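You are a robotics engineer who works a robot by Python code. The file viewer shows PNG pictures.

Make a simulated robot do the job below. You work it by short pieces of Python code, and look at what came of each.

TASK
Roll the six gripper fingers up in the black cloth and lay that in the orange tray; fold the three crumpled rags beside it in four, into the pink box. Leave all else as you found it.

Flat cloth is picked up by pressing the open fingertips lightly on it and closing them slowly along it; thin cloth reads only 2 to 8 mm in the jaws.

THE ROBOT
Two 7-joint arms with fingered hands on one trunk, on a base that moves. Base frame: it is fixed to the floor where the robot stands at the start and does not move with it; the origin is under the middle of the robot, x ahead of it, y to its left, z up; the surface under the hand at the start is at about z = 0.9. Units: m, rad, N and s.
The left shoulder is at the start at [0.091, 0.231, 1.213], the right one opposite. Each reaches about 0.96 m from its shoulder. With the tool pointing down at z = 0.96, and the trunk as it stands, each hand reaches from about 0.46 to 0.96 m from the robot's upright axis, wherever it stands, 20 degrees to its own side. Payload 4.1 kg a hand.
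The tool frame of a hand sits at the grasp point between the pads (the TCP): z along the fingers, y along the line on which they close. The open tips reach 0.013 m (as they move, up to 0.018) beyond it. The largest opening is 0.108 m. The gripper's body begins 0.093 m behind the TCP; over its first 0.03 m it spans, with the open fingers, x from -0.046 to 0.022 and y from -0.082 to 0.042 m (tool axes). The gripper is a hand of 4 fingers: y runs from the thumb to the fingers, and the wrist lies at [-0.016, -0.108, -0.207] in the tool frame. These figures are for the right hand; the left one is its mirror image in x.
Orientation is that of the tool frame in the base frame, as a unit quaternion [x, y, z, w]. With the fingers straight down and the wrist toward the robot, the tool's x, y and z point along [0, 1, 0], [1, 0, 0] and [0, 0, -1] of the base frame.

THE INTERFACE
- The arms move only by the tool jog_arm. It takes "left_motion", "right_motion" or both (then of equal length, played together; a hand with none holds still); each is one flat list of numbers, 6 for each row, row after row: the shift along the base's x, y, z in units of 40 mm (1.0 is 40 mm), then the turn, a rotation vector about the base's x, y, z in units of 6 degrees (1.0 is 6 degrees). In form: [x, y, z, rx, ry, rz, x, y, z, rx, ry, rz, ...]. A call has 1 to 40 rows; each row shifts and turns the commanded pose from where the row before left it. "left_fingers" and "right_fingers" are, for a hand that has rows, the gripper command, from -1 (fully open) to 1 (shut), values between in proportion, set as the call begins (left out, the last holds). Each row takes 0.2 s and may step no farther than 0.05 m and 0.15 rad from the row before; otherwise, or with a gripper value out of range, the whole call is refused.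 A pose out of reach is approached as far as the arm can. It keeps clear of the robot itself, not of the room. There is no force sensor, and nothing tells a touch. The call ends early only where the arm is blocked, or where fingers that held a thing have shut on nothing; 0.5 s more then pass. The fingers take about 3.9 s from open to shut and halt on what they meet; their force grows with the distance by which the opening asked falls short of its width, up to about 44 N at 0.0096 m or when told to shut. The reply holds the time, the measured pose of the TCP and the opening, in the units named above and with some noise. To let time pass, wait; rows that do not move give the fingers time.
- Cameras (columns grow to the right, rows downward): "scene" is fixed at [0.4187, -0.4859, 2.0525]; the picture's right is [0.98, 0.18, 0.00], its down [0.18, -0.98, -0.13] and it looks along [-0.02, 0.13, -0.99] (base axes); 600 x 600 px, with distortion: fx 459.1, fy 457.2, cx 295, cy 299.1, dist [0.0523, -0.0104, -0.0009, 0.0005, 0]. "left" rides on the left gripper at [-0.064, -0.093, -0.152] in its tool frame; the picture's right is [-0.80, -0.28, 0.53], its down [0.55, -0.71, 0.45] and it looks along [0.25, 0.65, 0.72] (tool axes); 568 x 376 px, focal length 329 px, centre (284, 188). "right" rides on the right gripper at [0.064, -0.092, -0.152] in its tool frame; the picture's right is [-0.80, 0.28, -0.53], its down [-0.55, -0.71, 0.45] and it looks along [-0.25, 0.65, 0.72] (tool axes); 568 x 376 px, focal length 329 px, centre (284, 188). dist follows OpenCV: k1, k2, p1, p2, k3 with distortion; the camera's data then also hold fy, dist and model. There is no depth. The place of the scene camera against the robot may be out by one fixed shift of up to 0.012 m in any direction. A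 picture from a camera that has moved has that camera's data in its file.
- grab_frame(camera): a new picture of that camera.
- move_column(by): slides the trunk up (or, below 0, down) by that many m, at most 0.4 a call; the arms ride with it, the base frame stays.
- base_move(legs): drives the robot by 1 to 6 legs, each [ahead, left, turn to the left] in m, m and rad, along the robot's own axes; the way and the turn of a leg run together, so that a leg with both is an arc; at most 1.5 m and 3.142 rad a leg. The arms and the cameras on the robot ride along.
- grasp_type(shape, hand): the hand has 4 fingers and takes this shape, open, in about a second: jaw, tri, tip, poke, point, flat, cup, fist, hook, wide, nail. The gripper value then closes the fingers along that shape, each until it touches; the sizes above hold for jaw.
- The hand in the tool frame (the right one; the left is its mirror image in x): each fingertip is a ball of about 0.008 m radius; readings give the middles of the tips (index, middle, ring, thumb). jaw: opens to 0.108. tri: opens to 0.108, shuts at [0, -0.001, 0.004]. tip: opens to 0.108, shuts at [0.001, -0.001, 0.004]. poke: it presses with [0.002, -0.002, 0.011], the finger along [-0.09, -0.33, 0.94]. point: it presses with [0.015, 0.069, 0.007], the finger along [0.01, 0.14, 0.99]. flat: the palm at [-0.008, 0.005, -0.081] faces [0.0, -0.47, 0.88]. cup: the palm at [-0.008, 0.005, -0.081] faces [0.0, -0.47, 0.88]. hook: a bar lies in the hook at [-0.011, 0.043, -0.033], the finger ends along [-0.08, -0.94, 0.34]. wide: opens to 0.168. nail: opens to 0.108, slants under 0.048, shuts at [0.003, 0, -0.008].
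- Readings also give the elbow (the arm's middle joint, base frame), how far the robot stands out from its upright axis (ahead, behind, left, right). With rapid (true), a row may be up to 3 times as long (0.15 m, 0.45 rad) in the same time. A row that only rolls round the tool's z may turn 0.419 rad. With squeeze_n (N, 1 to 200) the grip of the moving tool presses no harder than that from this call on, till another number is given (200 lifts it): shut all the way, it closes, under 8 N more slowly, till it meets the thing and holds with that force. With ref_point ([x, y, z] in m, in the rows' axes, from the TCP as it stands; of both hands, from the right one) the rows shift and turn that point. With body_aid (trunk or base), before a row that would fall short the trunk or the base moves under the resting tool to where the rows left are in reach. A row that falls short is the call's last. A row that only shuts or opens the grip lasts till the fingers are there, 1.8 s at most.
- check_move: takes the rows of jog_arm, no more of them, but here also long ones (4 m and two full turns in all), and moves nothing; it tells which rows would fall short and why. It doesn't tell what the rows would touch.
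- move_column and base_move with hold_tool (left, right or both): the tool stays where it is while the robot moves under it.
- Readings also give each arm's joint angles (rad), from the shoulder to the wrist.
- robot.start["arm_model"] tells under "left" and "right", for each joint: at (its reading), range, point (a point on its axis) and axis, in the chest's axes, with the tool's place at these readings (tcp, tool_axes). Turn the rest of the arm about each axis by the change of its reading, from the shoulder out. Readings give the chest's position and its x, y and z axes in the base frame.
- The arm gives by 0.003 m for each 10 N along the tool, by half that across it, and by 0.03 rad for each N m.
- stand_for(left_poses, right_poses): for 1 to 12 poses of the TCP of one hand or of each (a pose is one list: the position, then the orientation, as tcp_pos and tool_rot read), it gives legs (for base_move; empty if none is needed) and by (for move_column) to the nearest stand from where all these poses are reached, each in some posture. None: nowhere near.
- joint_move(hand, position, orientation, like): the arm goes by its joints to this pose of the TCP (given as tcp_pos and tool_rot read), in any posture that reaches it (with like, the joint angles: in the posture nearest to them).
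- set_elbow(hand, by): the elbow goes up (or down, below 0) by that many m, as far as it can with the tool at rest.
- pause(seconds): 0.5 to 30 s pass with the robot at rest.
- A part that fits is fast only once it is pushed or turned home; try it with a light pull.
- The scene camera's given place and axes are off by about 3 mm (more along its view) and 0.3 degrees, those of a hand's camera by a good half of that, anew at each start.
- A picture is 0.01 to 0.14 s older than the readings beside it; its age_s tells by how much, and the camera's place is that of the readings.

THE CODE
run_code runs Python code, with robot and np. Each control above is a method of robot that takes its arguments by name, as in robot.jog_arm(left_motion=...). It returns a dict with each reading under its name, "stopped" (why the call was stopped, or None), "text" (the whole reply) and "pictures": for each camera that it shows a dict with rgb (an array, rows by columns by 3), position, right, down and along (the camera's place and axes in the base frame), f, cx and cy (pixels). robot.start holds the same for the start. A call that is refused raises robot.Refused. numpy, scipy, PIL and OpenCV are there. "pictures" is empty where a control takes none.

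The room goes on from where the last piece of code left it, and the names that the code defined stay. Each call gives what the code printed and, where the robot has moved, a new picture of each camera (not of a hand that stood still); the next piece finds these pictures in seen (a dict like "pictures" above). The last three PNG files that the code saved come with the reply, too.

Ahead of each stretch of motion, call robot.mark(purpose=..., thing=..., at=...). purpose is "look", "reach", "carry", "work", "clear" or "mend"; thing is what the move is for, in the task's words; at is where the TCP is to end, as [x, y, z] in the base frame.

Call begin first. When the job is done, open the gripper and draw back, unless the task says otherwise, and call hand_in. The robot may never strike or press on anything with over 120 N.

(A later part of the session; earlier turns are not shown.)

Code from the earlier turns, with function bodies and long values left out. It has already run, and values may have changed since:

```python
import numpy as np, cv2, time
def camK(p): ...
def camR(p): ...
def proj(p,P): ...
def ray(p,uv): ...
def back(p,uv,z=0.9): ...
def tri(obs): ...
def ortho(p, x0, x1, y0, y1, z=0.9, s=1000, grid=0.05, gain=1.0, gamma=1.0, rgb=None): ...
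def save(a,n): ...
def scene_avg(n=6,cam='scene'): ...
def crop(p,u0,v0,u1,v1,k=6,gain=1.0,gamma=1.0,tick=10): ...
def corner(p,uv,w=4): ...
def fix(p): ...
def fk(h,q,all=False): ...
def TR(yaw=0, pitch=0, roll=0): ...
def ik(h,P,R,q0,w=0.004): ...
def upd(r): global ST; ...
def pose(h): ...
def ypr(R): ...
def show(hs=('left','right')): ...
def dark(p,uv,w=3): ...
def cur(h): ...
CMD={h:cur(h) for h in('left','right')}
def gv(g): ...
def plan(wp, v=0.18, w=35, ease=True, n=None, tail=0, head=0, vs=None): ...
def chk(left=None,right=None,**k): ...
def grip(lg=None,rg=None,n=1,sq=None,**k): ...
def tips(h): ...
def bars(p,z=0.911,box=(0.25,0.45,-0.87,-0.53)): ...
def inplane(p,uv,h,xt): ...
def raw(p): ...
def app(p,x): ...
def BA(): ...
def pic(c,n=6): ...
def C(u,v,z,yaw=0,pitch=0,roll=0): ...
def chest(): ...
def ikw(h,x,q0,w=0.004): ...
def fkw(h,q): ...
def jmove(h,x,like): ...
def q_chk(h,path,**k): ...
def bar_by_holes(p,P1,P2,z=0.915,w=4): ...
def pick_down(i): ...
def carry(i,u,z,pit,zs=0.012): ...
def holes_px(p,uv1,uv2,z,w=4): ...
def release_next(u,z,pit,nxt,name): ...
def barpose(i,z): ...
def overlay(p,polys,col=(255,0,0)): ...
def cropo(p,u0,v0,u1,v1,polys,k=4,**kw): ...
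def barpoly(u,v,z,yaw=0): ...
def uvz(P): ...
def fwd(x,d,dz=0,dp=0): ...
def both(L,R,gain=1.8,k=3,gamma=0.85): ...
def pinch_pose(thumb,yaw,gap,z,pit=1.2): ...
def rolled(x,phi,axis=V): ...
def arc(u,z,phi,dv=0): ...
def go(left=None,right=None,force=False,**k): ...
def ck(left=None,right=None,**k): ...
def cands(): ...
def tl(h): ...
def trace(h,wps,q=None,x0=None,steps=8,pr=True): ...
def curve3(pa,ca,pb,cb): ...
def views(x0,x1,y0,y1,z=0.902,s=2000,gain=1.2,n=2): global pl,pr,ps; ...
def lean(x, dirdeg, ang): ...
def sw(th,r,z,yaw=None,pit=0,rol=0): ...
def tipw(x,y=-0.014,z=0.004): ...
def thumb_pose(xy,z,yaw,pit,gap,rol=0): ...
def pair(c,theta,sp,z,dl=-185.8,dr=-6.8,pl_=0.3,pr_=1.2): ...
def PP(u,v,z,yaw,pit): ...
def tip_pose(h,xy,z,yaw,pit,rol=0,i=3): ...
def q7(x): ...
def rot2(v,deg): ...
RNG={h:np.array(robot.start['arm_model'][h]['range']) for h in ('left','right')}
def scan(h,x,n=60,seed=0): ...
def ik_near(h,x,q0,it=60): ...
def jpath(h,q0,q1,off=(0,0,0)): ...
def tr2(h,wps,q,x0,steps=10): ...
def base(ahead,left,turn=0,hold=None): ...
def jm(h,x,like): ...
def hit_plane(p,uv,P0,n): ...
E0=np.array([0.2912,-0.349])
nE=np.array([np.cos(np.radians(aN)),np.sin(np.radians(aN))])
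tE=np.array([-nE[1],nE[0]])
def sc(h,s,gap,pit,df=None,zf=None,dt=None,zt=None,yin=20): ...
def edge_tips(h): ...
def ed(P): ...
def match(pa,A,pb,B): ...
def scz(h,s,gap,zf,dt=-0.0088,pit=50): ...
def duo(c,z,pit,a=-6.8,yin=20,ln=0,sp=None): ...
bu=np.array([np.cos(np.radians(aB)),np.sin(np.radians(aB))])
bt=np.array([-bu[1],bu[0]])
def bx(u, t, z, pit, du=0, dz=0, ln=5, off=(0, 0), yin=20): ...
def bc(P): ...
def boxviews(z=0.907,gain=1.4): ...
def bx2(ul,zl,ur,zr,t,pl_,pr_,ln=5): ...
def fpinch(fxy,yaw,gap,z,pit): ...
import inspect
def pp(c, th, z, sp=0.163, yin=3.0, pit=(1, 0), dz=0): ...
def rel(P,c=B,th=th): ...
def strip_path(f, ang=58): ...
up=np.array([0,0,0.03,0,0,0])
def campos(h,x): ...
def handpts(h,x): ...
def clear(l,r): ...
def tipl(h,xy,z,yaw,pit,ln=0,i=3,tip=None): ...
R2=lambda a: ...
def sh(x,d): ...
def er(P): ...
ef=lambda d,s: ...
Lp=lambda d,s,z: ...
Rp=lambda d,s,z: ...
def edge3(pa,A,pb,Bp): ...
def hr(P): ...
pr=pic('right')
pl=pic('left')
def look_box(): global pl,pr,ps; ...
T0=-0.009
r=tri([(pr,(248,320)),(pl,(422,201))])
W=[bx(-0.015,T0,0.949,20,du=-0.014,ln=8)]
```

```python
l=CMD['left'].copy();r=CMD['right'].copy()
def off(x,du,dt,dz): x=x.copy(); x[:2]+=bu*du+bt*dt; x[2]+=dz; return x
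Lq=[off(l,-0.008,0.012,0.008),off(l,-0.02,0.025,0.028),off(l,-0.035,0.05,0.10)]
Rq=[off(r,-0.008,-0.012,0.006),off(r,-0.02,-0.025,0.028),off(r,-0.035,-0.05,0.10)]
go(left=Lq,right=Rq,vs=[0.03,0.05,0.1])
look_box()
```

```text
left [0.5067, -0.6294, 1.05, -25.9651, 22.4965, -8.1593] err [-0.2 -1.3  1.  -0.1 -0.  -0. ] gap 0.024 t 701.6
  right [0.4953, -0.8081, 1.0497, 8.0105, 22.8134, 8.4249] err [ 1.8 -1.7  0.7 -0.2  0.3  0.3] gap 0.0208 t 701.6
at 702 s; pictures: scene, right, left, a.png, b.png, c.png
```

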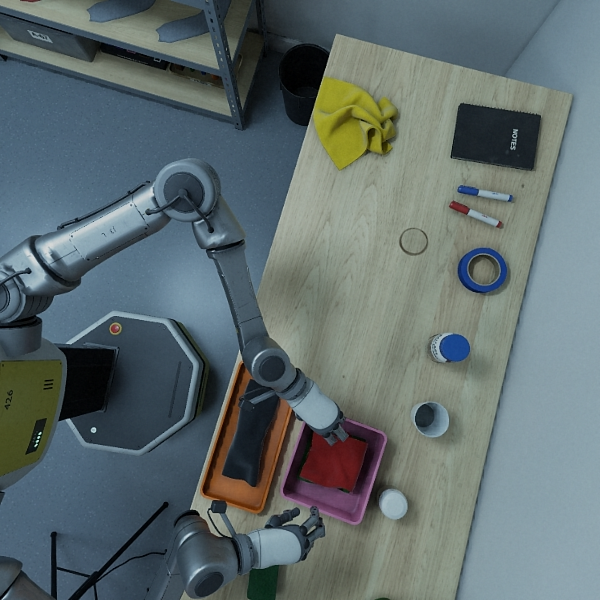

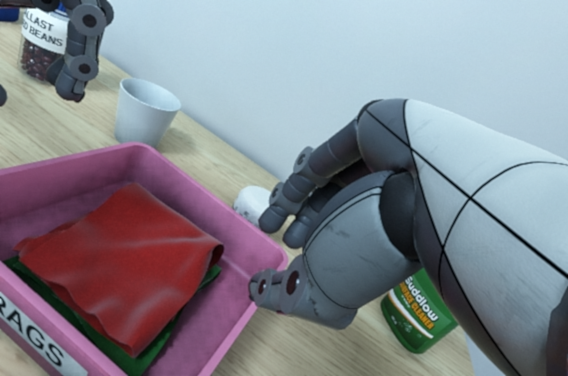

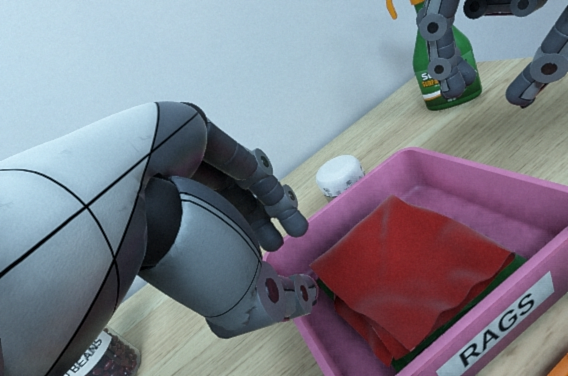

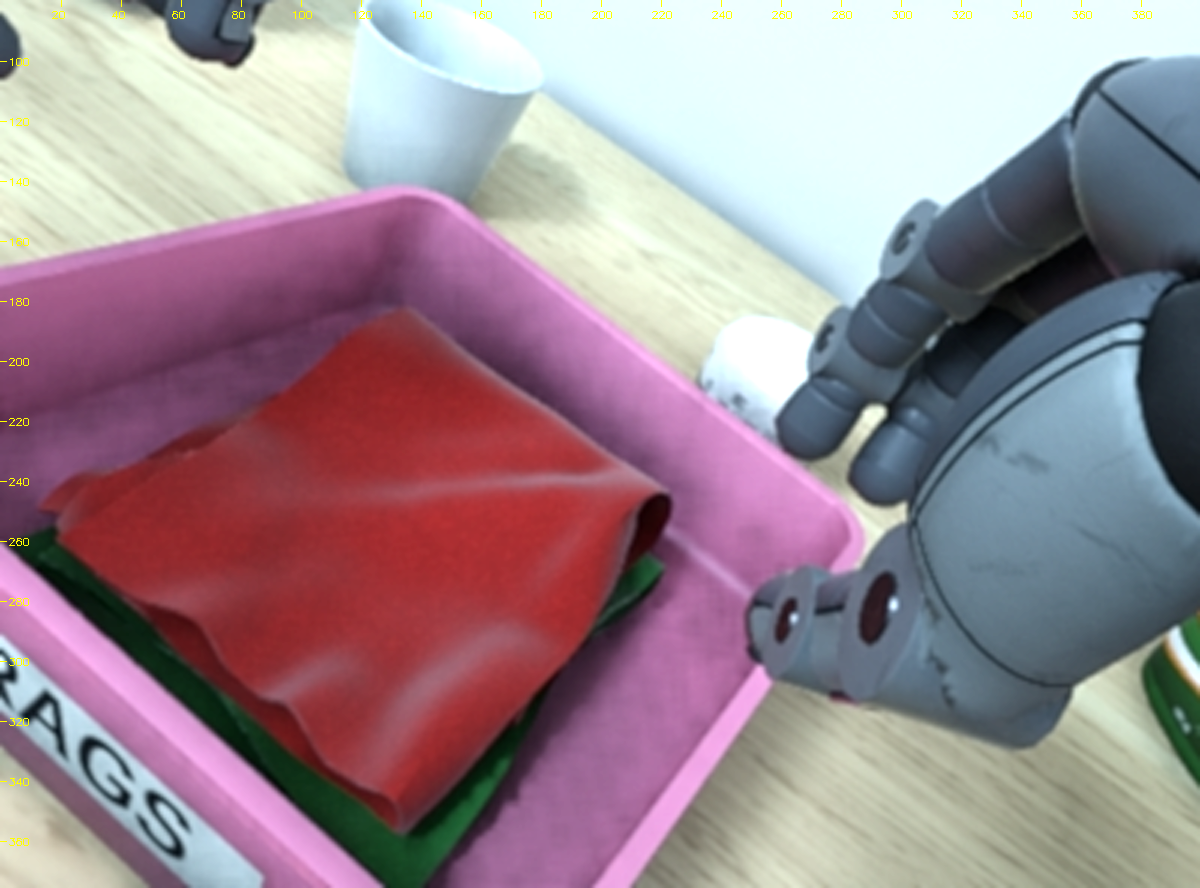

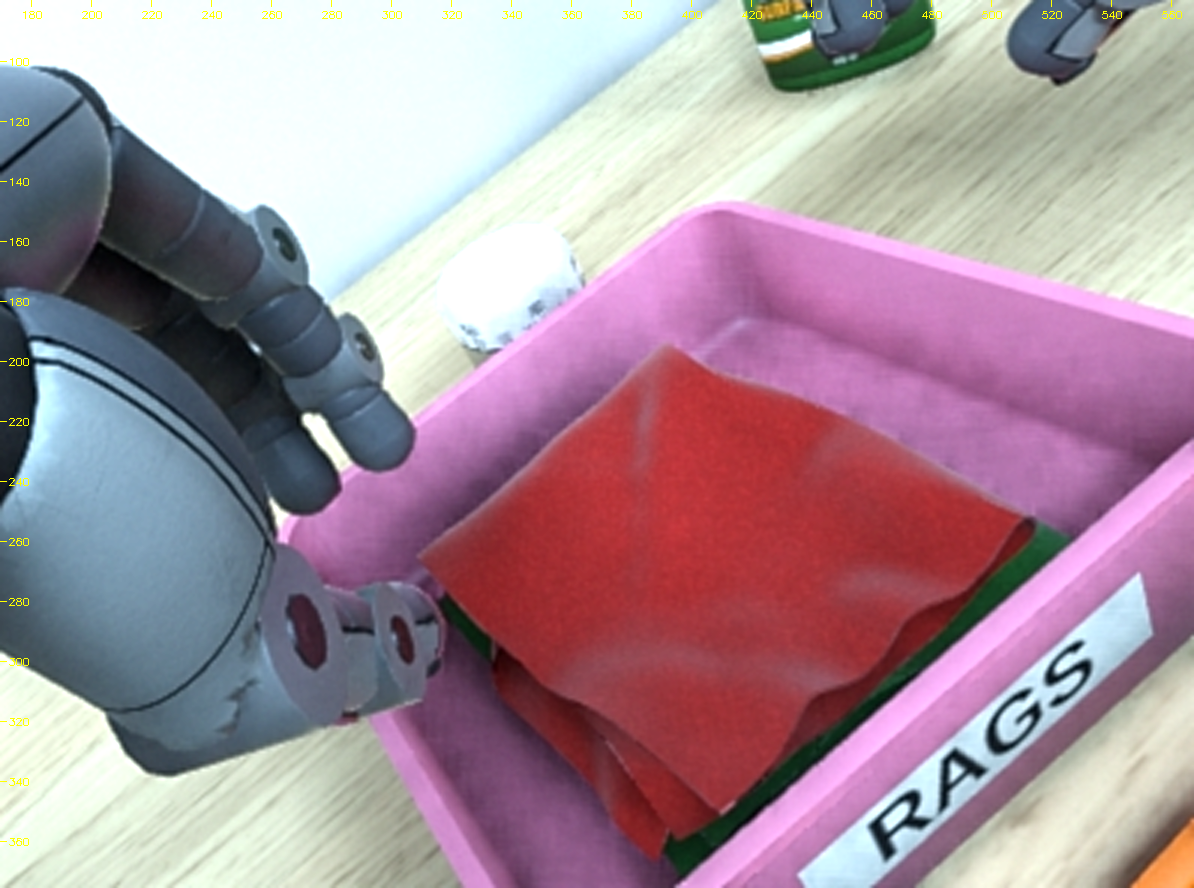

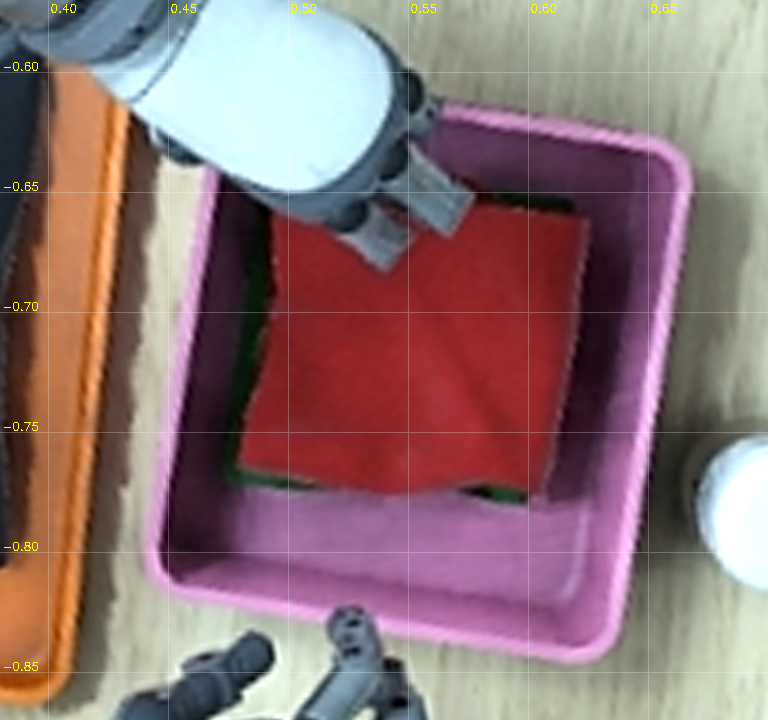

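```python
for name,obs in [('farR',[(pr,(222,245)),(pl,(393,195))]),('farL',[(pr,(135,183)),(pl,(309,264))]),('nearR',[(pr,(133,353)),(pl,(513,253))]),('nearL',[(pr,(20,257)),(pl,(411,349))])]:
    r=tri(obs);print(name,bc(r[0]),np.round(r[1],1))
ps=pic('scene',10)
save(ortho(ps,0.30,0.64,-0.04,0.32,z=0.905,s=2800,gain=1.7),'a.png')
save(crop(ps,305,68,410,178,9,gain=1.8,tick=10),'b.png')
```

```text
farR [[ 0.0546 -0.0479  0.9469]] [0.2 0.3]
farL [[0.0569 0.0659 0.9403]] [1.1 1. ]
nearR [[-0.0639 -0.0594  0.9269]] [1.1 0.9]
nearL [[-0.0667  0.0485  0.9269]] [1.2 1.1]
at 702 s; pictures: a.png, b.png
```

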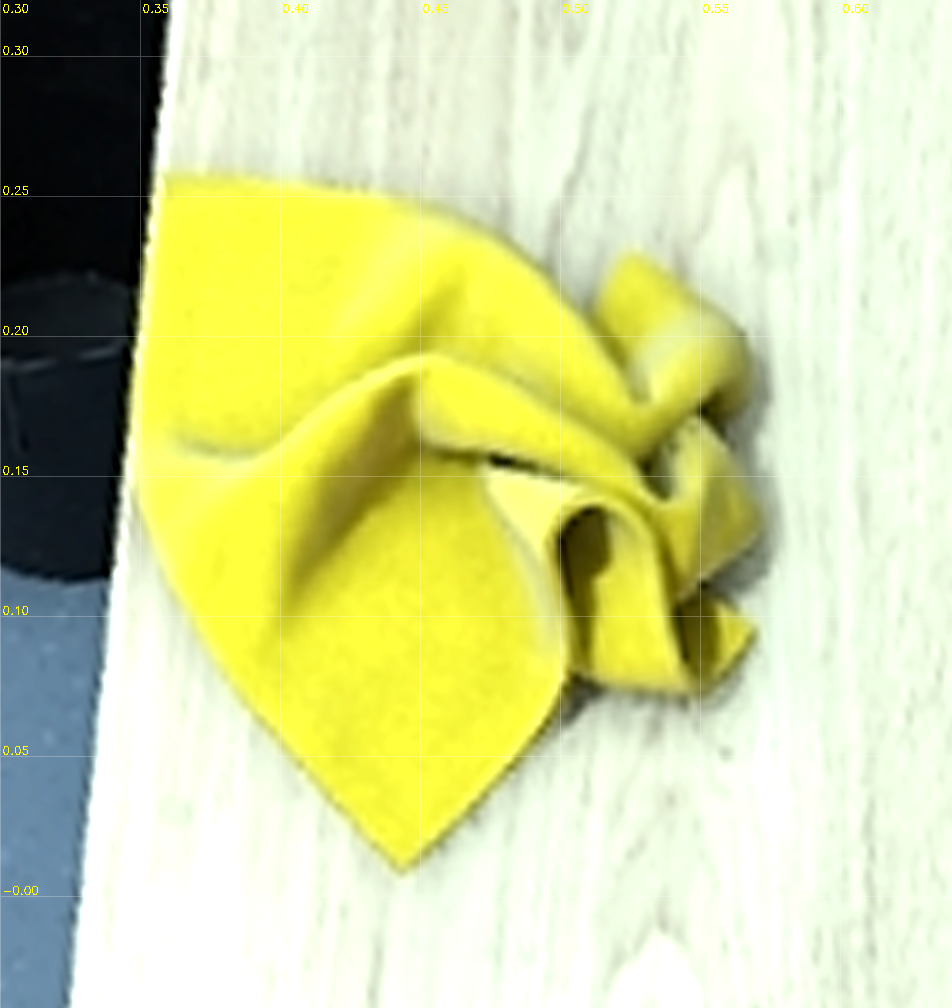

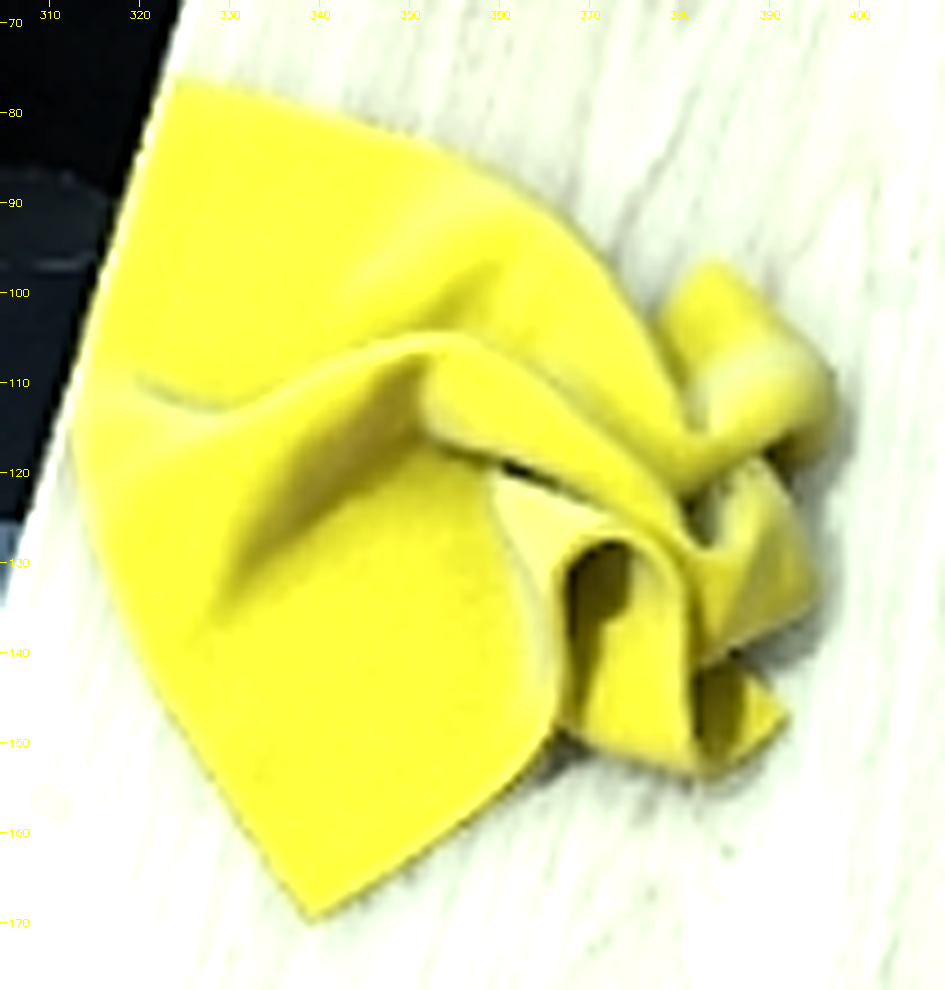

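```python
save(crop(ps,0,0,360,200,3,gain=1.6,tick=20),'a.png')
for uv in [(241,129),(120,92),(0,52)]: print(uv,back(ps,uv,0.0))
for z in (0.3,0.6,0.9,1.2):
    print(z,proj(ps,np.array([-0.03,0.52,z])))
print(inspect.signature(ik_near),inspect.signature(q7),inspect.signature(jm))
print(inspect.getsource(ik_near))
show()
```

```text
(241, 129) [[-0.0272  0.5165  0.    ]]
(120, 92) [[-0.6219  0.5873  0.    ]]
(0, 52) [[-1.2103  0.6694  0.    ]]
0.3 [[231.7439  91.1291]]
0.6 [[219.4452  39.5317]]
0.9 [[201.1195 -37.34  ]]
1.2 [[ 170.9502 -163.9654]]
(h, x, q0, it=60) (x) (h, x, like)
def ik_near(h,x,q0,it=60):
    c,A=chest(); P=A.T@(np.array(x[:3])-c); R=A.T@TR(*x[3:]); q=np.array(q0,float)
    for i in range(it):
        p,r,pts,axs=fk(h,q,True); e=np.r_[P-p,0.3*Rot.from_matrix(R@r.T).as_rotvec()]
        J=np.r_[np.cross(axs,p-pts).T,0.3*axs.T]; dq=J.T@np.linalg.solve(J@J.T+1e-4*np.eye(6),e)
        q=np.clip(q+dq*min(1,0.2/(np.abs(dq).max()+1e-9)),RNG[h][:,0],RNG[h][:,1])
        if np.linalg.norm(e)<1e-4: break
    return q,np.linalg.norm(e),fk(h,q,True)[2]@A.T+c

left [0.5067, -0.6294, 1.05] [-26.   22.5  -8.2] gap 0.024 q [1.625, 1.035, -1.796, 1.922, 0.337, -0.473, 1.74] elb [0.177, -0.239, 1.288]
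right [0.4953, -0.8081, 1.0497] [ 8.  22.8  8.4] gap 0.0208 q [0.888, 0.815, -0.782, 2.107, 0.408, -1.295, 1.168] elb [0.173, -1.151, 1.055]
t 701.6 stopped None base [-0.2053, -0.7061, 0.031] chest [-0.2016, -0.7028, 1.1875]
at 702 s; pictures: a.png
```

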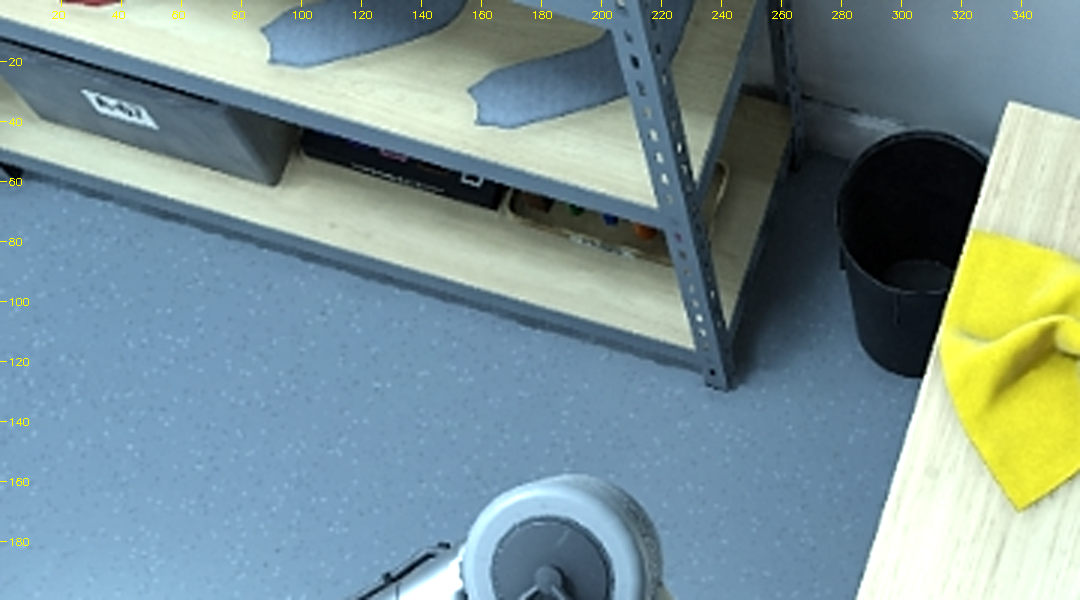

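```python
robot.mark(purpose="reach",thing="yellow rag",at=[0.44,-0.11,1.05])
d=np.array([-0.27+0.2053,-0.19+0.7061]); dd=rot2(d,-np.degrees(0.031)); base(dd[0],dd[1],-0.03)
Lh=tipl('left',(0.385,0.20),0.985,15,28,5); Rh=tipl('right',(0.43,0.02),0.985,22,22,8)
print(np.round(Lh,3),np.round(Rh,3),clear(Lh,Rh))
print(ck(left=[Lh],right=[Rh]))
q,e,pts=ik_near('left',Lh,[1.625,1.035,-1.796,1.922,0.337,-0.473,1.74]);print(e,np.round(pts,2))
```

```text
left [0.4545, -0.1359, 1.0496] [-27.7  22.5  -8.2] gap 0.024 q [1.623, 1.037, -1.794, 1.923, 0.335, -0.473, 1.74] elb [0.138, 0.266, 1.287]
right [0.4372, -0.3143, 1.049] [ 6.2 22.7  8.5] gap 0.0208 q [0.887, 0.815, -0.782, 2.108, 0.407, -1.297, 1.169] elb [0.104, -0.646, 1.054]
t 704.8 stopped None base [-0.2636, -0.1872, -0.007] chest [-0.2553, -0.1874, 1.1875]
[ 0.401  0.204  0.998 17.653 27.884 -5.659] [ 0.446  0.026  0.996 18.782 21.775  8.619] (np.float64(0.098), 10, 10)
(11, 'every row is in reach')
9.073234857921757e-07 [[-0.19 -0.02  1.19]
 [-0.17  0.05  1.2 ]
 [-0.13  0.16  1.22]
 [-0.02  0.4   1.26]
 [ 0.06  0.35  1.2 ]
 [ 0.21  0.18  1.13]
 [ 0.26  0.19  1.1 ]]
at 705 s; pictures: scene, right, left
```

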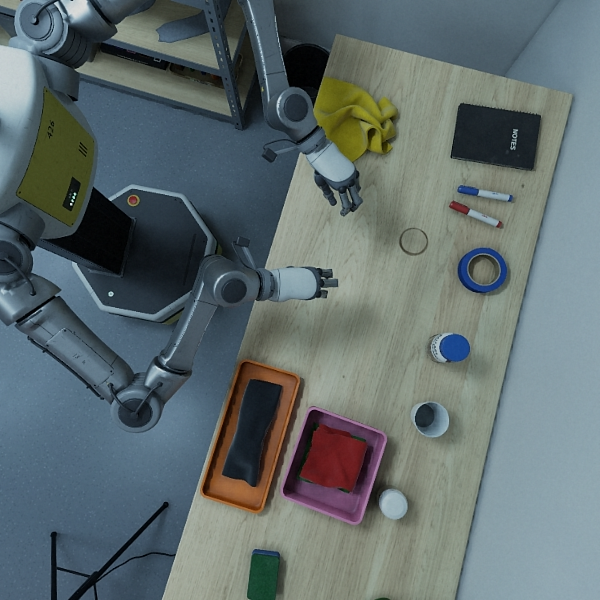

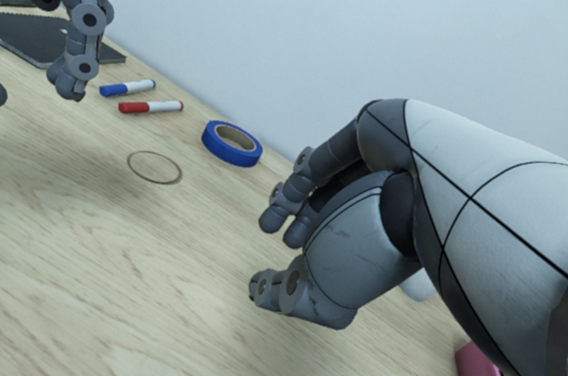

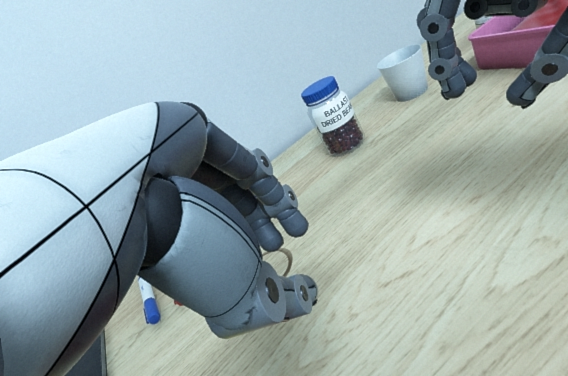

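```python
qL=[1.623,1.037,-1.794,1.923,0.335,-0.473,1.74]
for yaw,pit in [(42,22),(42,12),(35,22)]:
    Lh=tipl('left',(0.385,0.205),0.97,yaw,pit,0); Rh=tipl('right',(0.435,0.045),0.97,36,15,10)
    q=np.array(qL)
    for f in np.linspace(0,1,8)[1:]:
        q,e,pts=ik_near('left',CMD['left']+(Lh-CMD['left'])*f,q)
    print(yaw,pit,np.round(q,2),np.round(pts[3],2),clear(Lh,Rh),ck(left=[Lh],right=[Rh]))
print(RNG['left'])
```

```text
42 22 [ 1.48  1.32 -1.88  2.14  0.47 -1.49  2.19] [0.06 0.35 1.27] (np.float64(0.065), 10, 10) (12, 'every row is in reach')
42 12 [ 1.58  1.34 -1.93  2.09  0.69 -1.33  2.12] [0.06 0.35 1.29] (np.float64(0.08), 10, 10) (12, 'every row is in reach')
35 22 [ 1.46  1.37 -1.89  2.15  0.39 -1.37  2.13] [0.04 0.36 1.27] (np.float64(0.07), 10, 10) (12, 'every row is in reach')
[[-1.1519  2.9671]
 [-0.4014  2.5656]
 [-2.5656  2.5656]
 [ 0.0349  2.5133]
 [-2.8623  2.8623]
 [-2.0071  2.0071]
 [-3.002   3.002 ]]
at 705 s; pictures: scene
```

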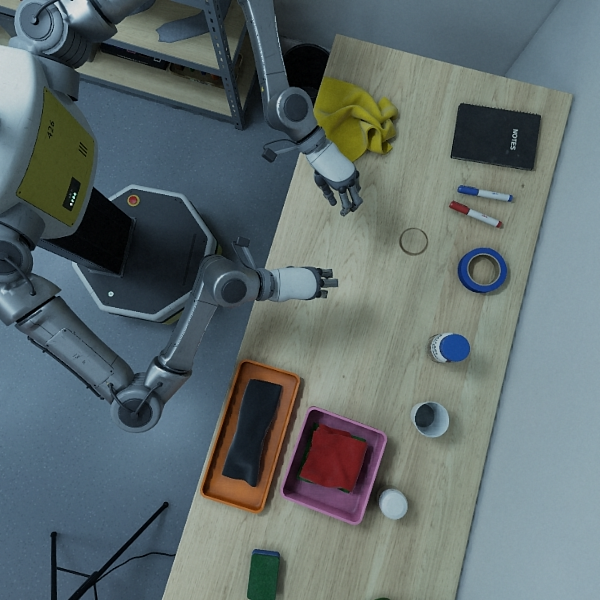

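```python
Lh=tipl('left',(0.385,0.205),0.975,40,15,2); Rh=tipl('right',(0.435,0.043),0.975,36,14,12)
Lm=CMD['left']+(Lh-CMD['left'])*np.array([.5,.5,.3,.65,.65,.65]); Rm=CMD['right']+(Rh-CMD['right'])*np.array([.5,.42,.3,.65,.65,.65])
print(clear(Lm,Rm),clear(Lh,Rh))
robot.mark(purpose="reach",thing="yellow rag's near edge",at=np.round(Lh[:3],3).tolist())
go(left=[Lm,Lh],right=[Rm,Rh],v=0.16);show()
pr=pic('right');pl=pic('left');ps=pic('scene')
save(crop(pr,0,0,568,376,2,gain=1.1,tick=50),'a.png')
save(crop(pl,0,0,568,376,2,gain=1.1,tick=50),'b.png')
```

```text
(np.float64(0.134), 10, 10) (np.float64(0.081), 10, 10)
  left [0.3986, 0.2175, 0.9842, 40.3888, 14.8518, -2.01] err [-1.3  1.3  0.  -0.1 -0.1  0.1] gap 0.024 t 708.9
  right [0.4514, 0.0535, 0.9838, 32.5982, 13.952, 12.7869] err [ 1.3 -0.1  0.6 -0.4  0.3  0.4] gap 0.0208 t 708.9
left [0.3986, 0.2175, 0.9842] [40.4 14.9 -2. ] gap 0.024 q [1.576, 1.377, -1.944, 2.142, 0.586, -1.323, 2.15] elb [0.041, 0.357, 1.294]
right [0.4514, 0.0535, 0.9838] [32.6 14.  12.8] gap 0.0208 q [1.236, 0.143, -1.019, 1.361, 0.642, -0.972, 0.911] elb [0.187, -0.372, 1.074]
t 708.9 stopped None base [-0.2637, -0.1871, -0.007] chest [-0.2557, -0.1834, 1.1876]
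at 709 s; pictures: scene, right, left, a.png, b.png
```

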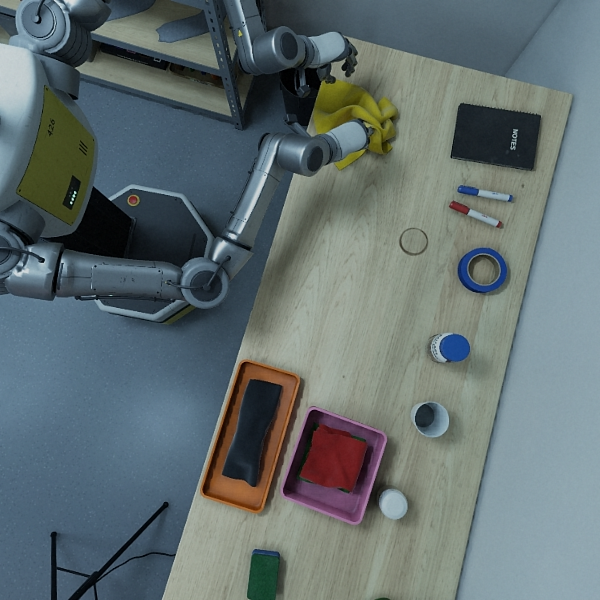

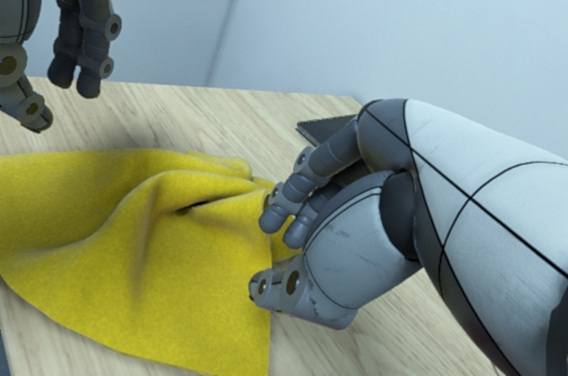

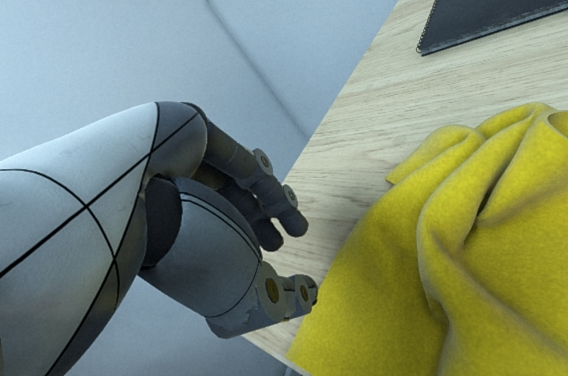

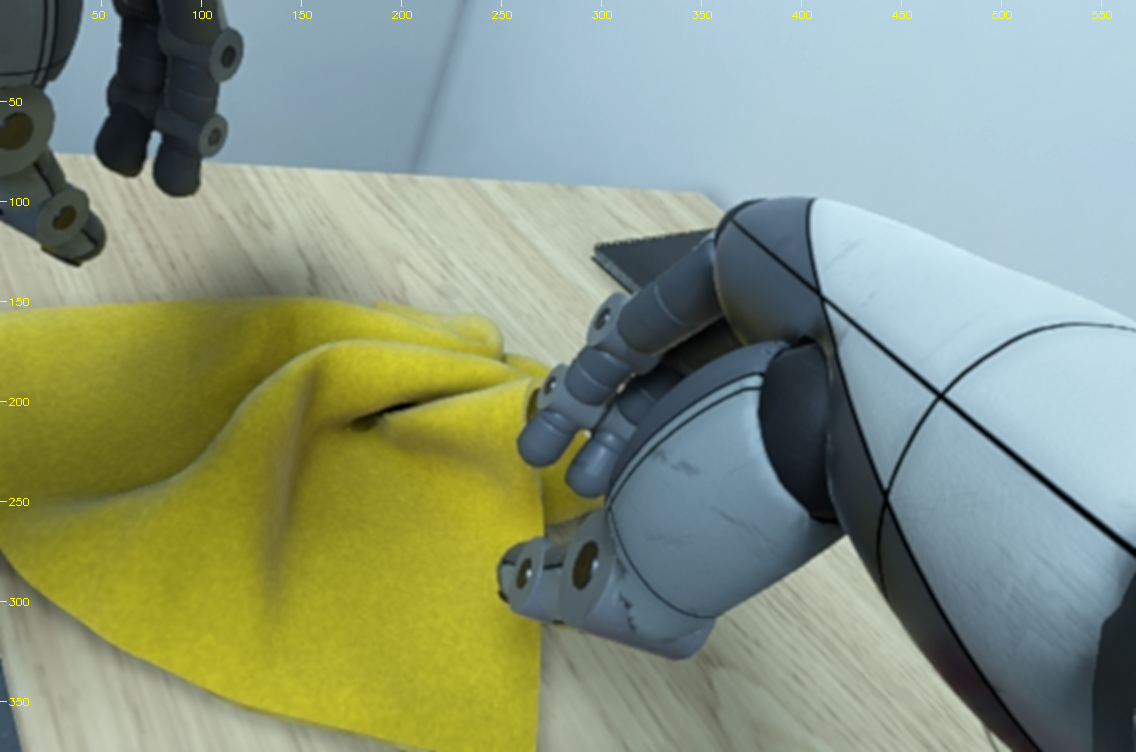

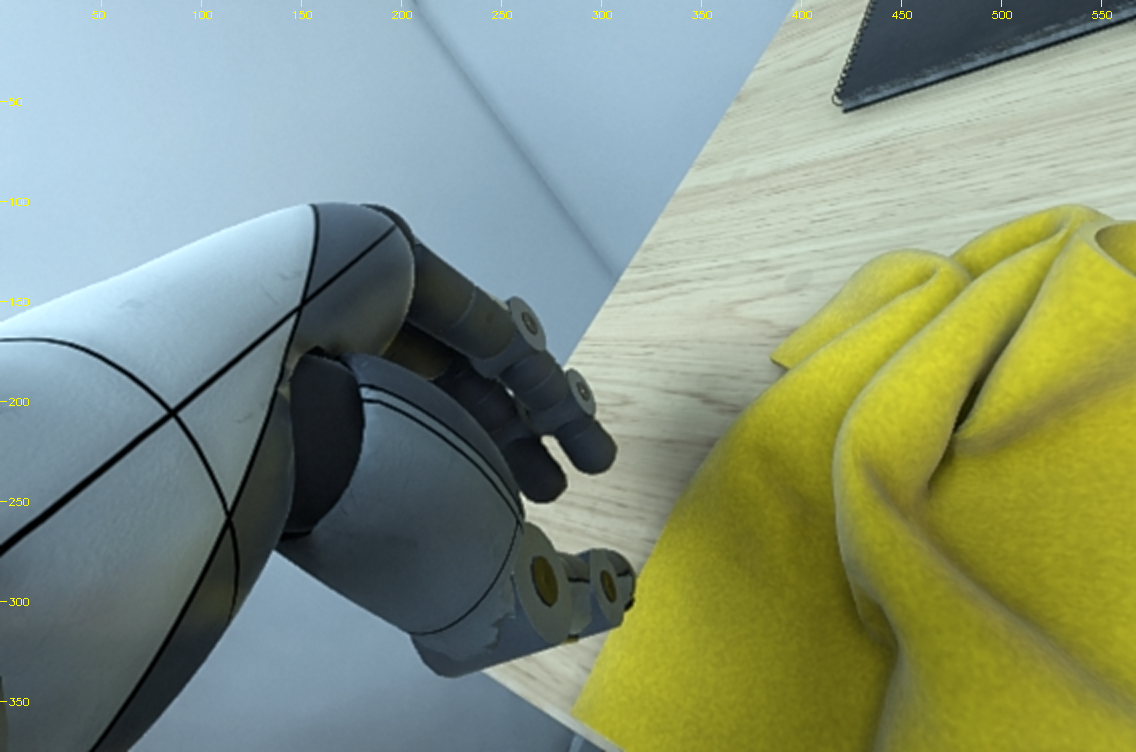

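```python
views(0.30,0.62,-0.03,0.30,z=0.903,s=2800,gain=1.1,n=3)
print(back(pl,(287,357),0.902),er(back(pl,(287,357),0.902)),er(back(pl,(240,334),0.9)),er(back(pr,(0,280),0.902)))
```

```text
[[0.3581 0.2592 0.902 ]] [-0.0055  0.6118  0.902 ] [-0.0106  0.67    0.9   ] [-0.0041  0.5029  0.902 ]
at 709 s; pictures: a.png, b.png, c.png
```

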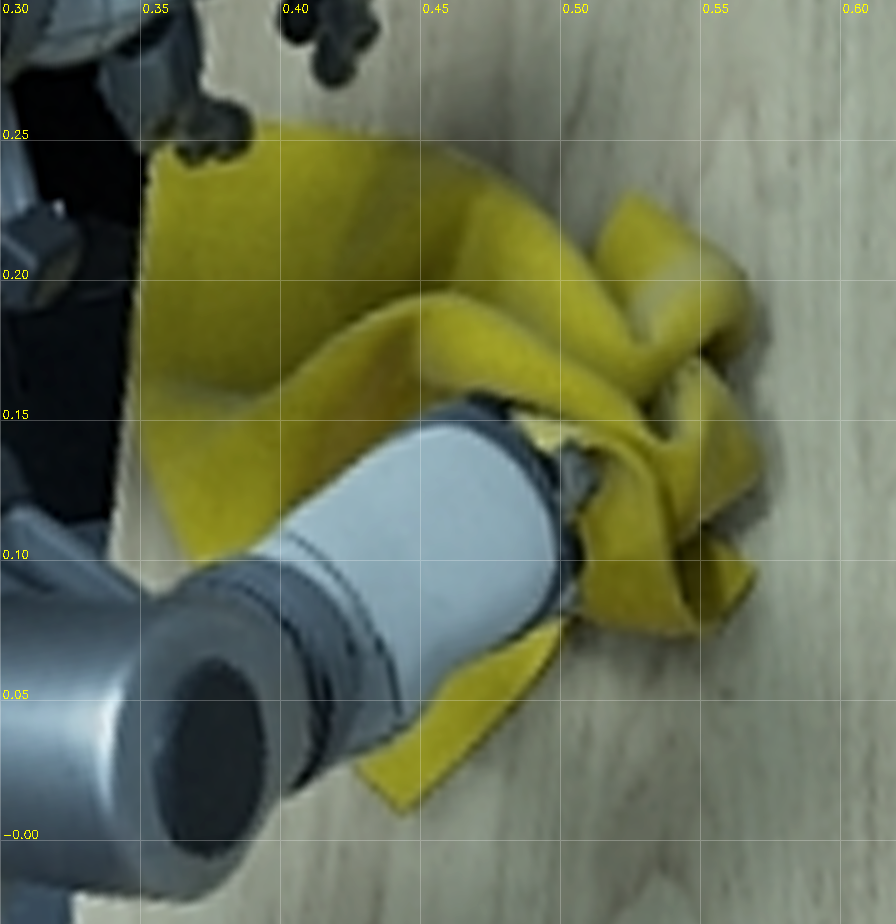

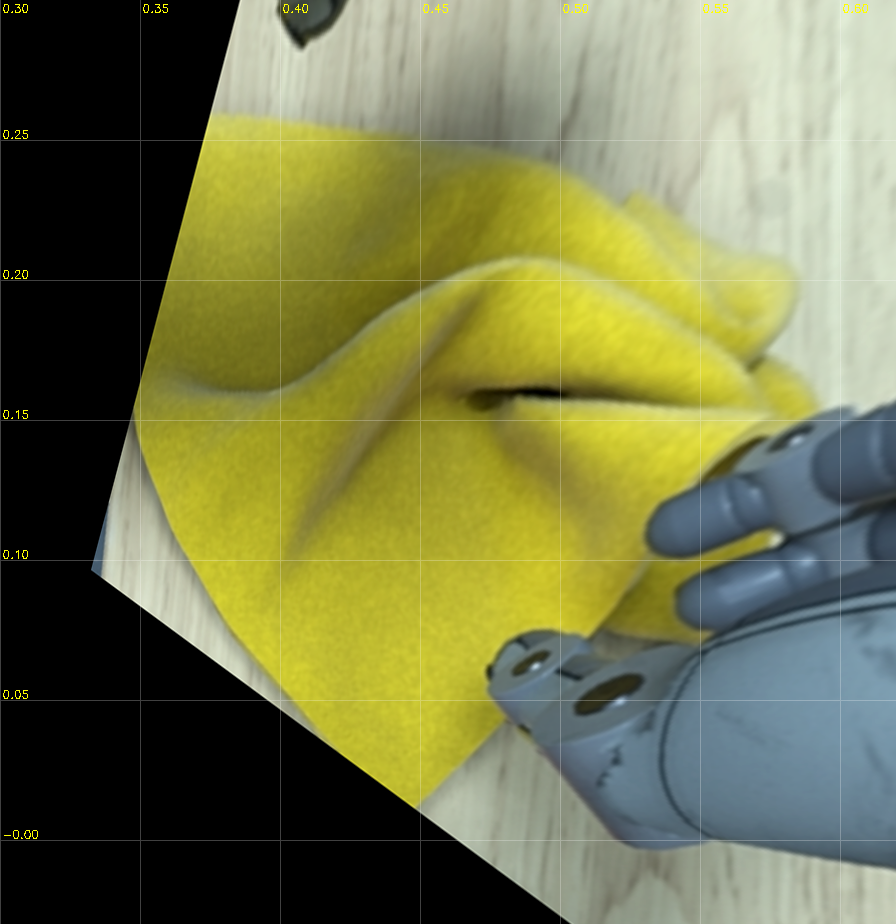

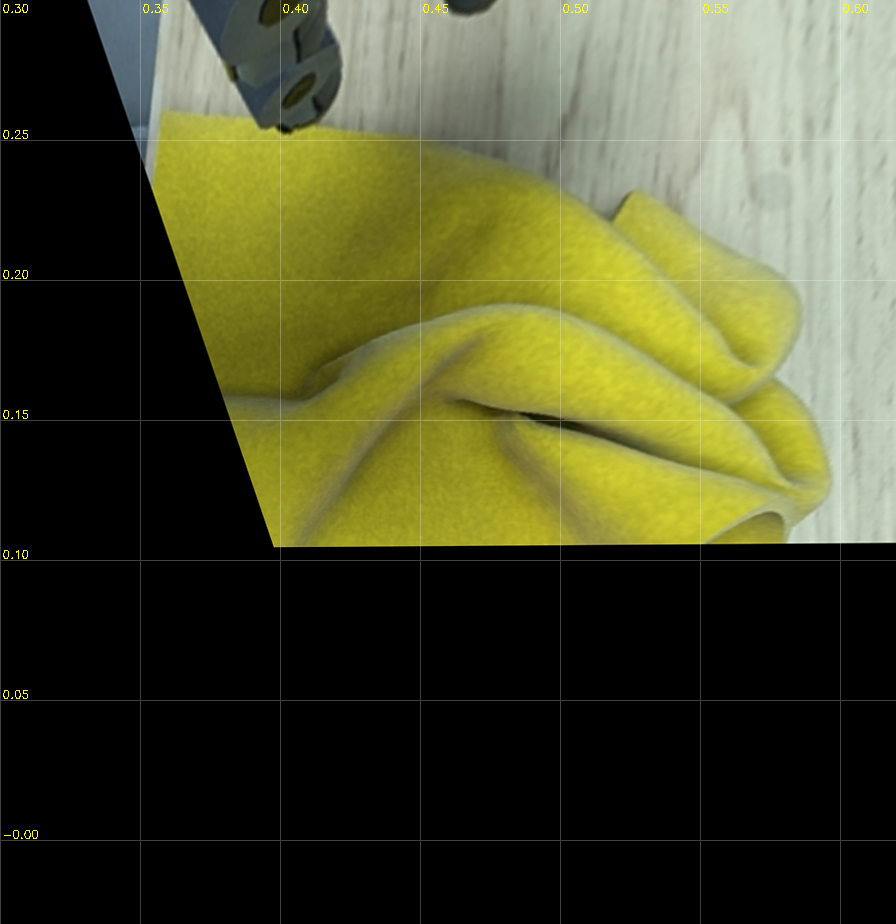

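```python
a0=np.array([0.399,0.224]);b0=np.array([0.456,0.061])
a1=ef(0.023,0.35);b1=ef(0.023,0.13)
Lw=[];Rw=[]
for f,g_ in [(0,0),(0.3,0.2),(0.6,0.55),(0.85,0.85),(1,1)]:
    ea,eb=er(np.r_[a0,0]),er(np.r_[b0,0])
    a=ef(ea[0]+(0.023-ea[0])*g_**2,ea[1]+(0.35-ea[1])*f); 
    nb=eb[0]+(0.023-eb[0])*g_; sep=0.172+(0.219-0.172)*g_
    na=(a-E0)@nE; b=ef(nb,(a-E0)@tE-np.sqrt(sep**2-(nb-na)**2))
    Lw.append(tipl('left',a,0.9073,33-26*f,16,2+6*f)); Rw.append(tipl('right',b,0.9073,38-36*g_,14,12))
print(np.round(Lw,3));print(np.round(Rw,3))
print([clear(l,r) for l,r in zip(Lw,Rw)])
print(ck(left=[Lw[0]+up]+Lw,right=[Rw[0]+up]+Rw))
q=np.array([1.576,1.377,-1.944,2.142,0.586,-1.323,2.15])
for l in Lw:
    q,e,pts=ik_near('left',l,q);print(np.round(pts[3],2))
```

```text
[[ 0.415  0.233  0.917 33.573 15.99  -2.081]
 [ 0.407  0.162  0.917 26.289 15.964 -3.953]
 [ 0.395  0.092  0.917 19.003 15.922 -5.824]
 [ 0.382  0.033  0.917 12.93  15.874 -7.383]
 [ 0.374 -0.002  0.917  9.285 15.84  -8.318]]
[[ 0.471  0.073  0.916 35.033 13.688 12.356]
 [ 0.444 -0.013  0.916 27.833 13.688 12.356]
 [ 0.402 -0.106  0.916 15.233 13.688 12.356]
 [ 0.367 -0.179  0.916  4.433 13.688 12.356]
 [ 0.348 -0.221  0.916 -0.967 13.688 12.356]]
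[(np.float64(0.089), 10, 10), (np.float64(0.103), 10, 10), (np.float64(0.115), 10, 10), (np.float64(0.123), 10, 10), (np.float64(0.129), 10, 10)]
(13, 'every row is in reach')
[0.05 0.36 1.26]
[0.07 0.35 1.25]
[0.09 0.34 1.24]
[0.11 0.32 1.24]
[0.12 0.31 1.23]
at 709 s; pictures: scene
```

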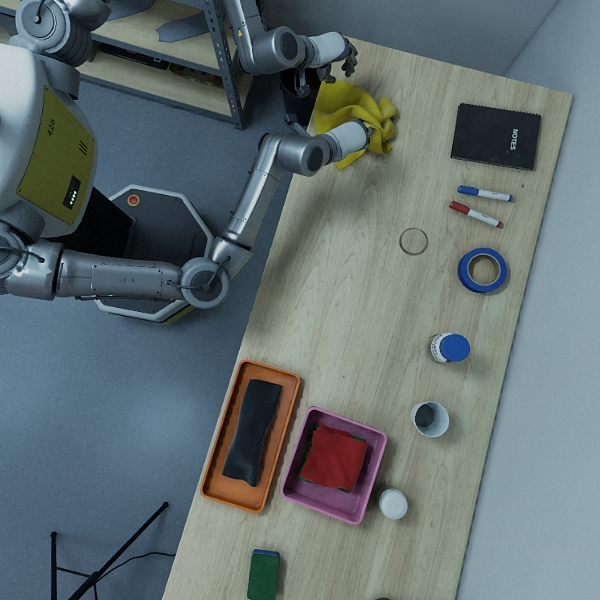

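```python
for k,f in enumerate((0,0.3,0.6,0.85,1)):
    Lw[k][:2]-=tE*0.05*f; Rw[k][:2]-=tE*0.05*f
go(left=[Lw[0]+up*0.6,Lw[0]],right=[Rw[0]+up*0.6,Rw[0]],vs=[0.1,0.04])
print(tips('left')[3],tips('right')[3])
robot.mark(purpose="work",thing="draw the yellow rag's edge straight at the table's edge",at=np.round(Lw[-1][:3],3).tolist())
go(left=Lw[1:4],right=Rw[1:4],v=0.08)
print(edge_tips('left')[2],edge_tips('right')[2])
views(0.24,0.62,-0.32,0.12,z=0.903,s=2200,gain=1.1,n=2)
```

```text
left [0.4135, 0.2337, 0.9199, 33.4547, 16.0014, -1.8497] err [-1.5  0.5  3.1 -0.1  0.   0.2] gap 0.024 t 710.7
  right [0.4713, 0.0723, 0.9192, 34.9457, 14.0047, 12.6544] err [ 0.4 -0.5  3.7 -0.1  0.3  0.3] gap 0.0213 t 710.7
[0.4    0.2254 0.9121] [0.4573 0.0631 0.9115]
  left [0.3755, -0.0083, 0.9183, 12.5587, 15.6055, -7.1608] err [-1.6  0.7  1.5 -0.4 -0.3  0.2] gap 0.0178 t 715.4
  right [0.3624, -0.2211, 0.9194, 4.438, 13.7548, 12.8937] err [0.8 0.6 3.9 0.  0.1 0.5] gap 0.0221 t 715.4
[0.0326, 0.3436, 0.9124] [0.0384, 0.1311, 0.9118]
at 715 s; pictures: scene, right, left, a.png, b.png, c.png
```

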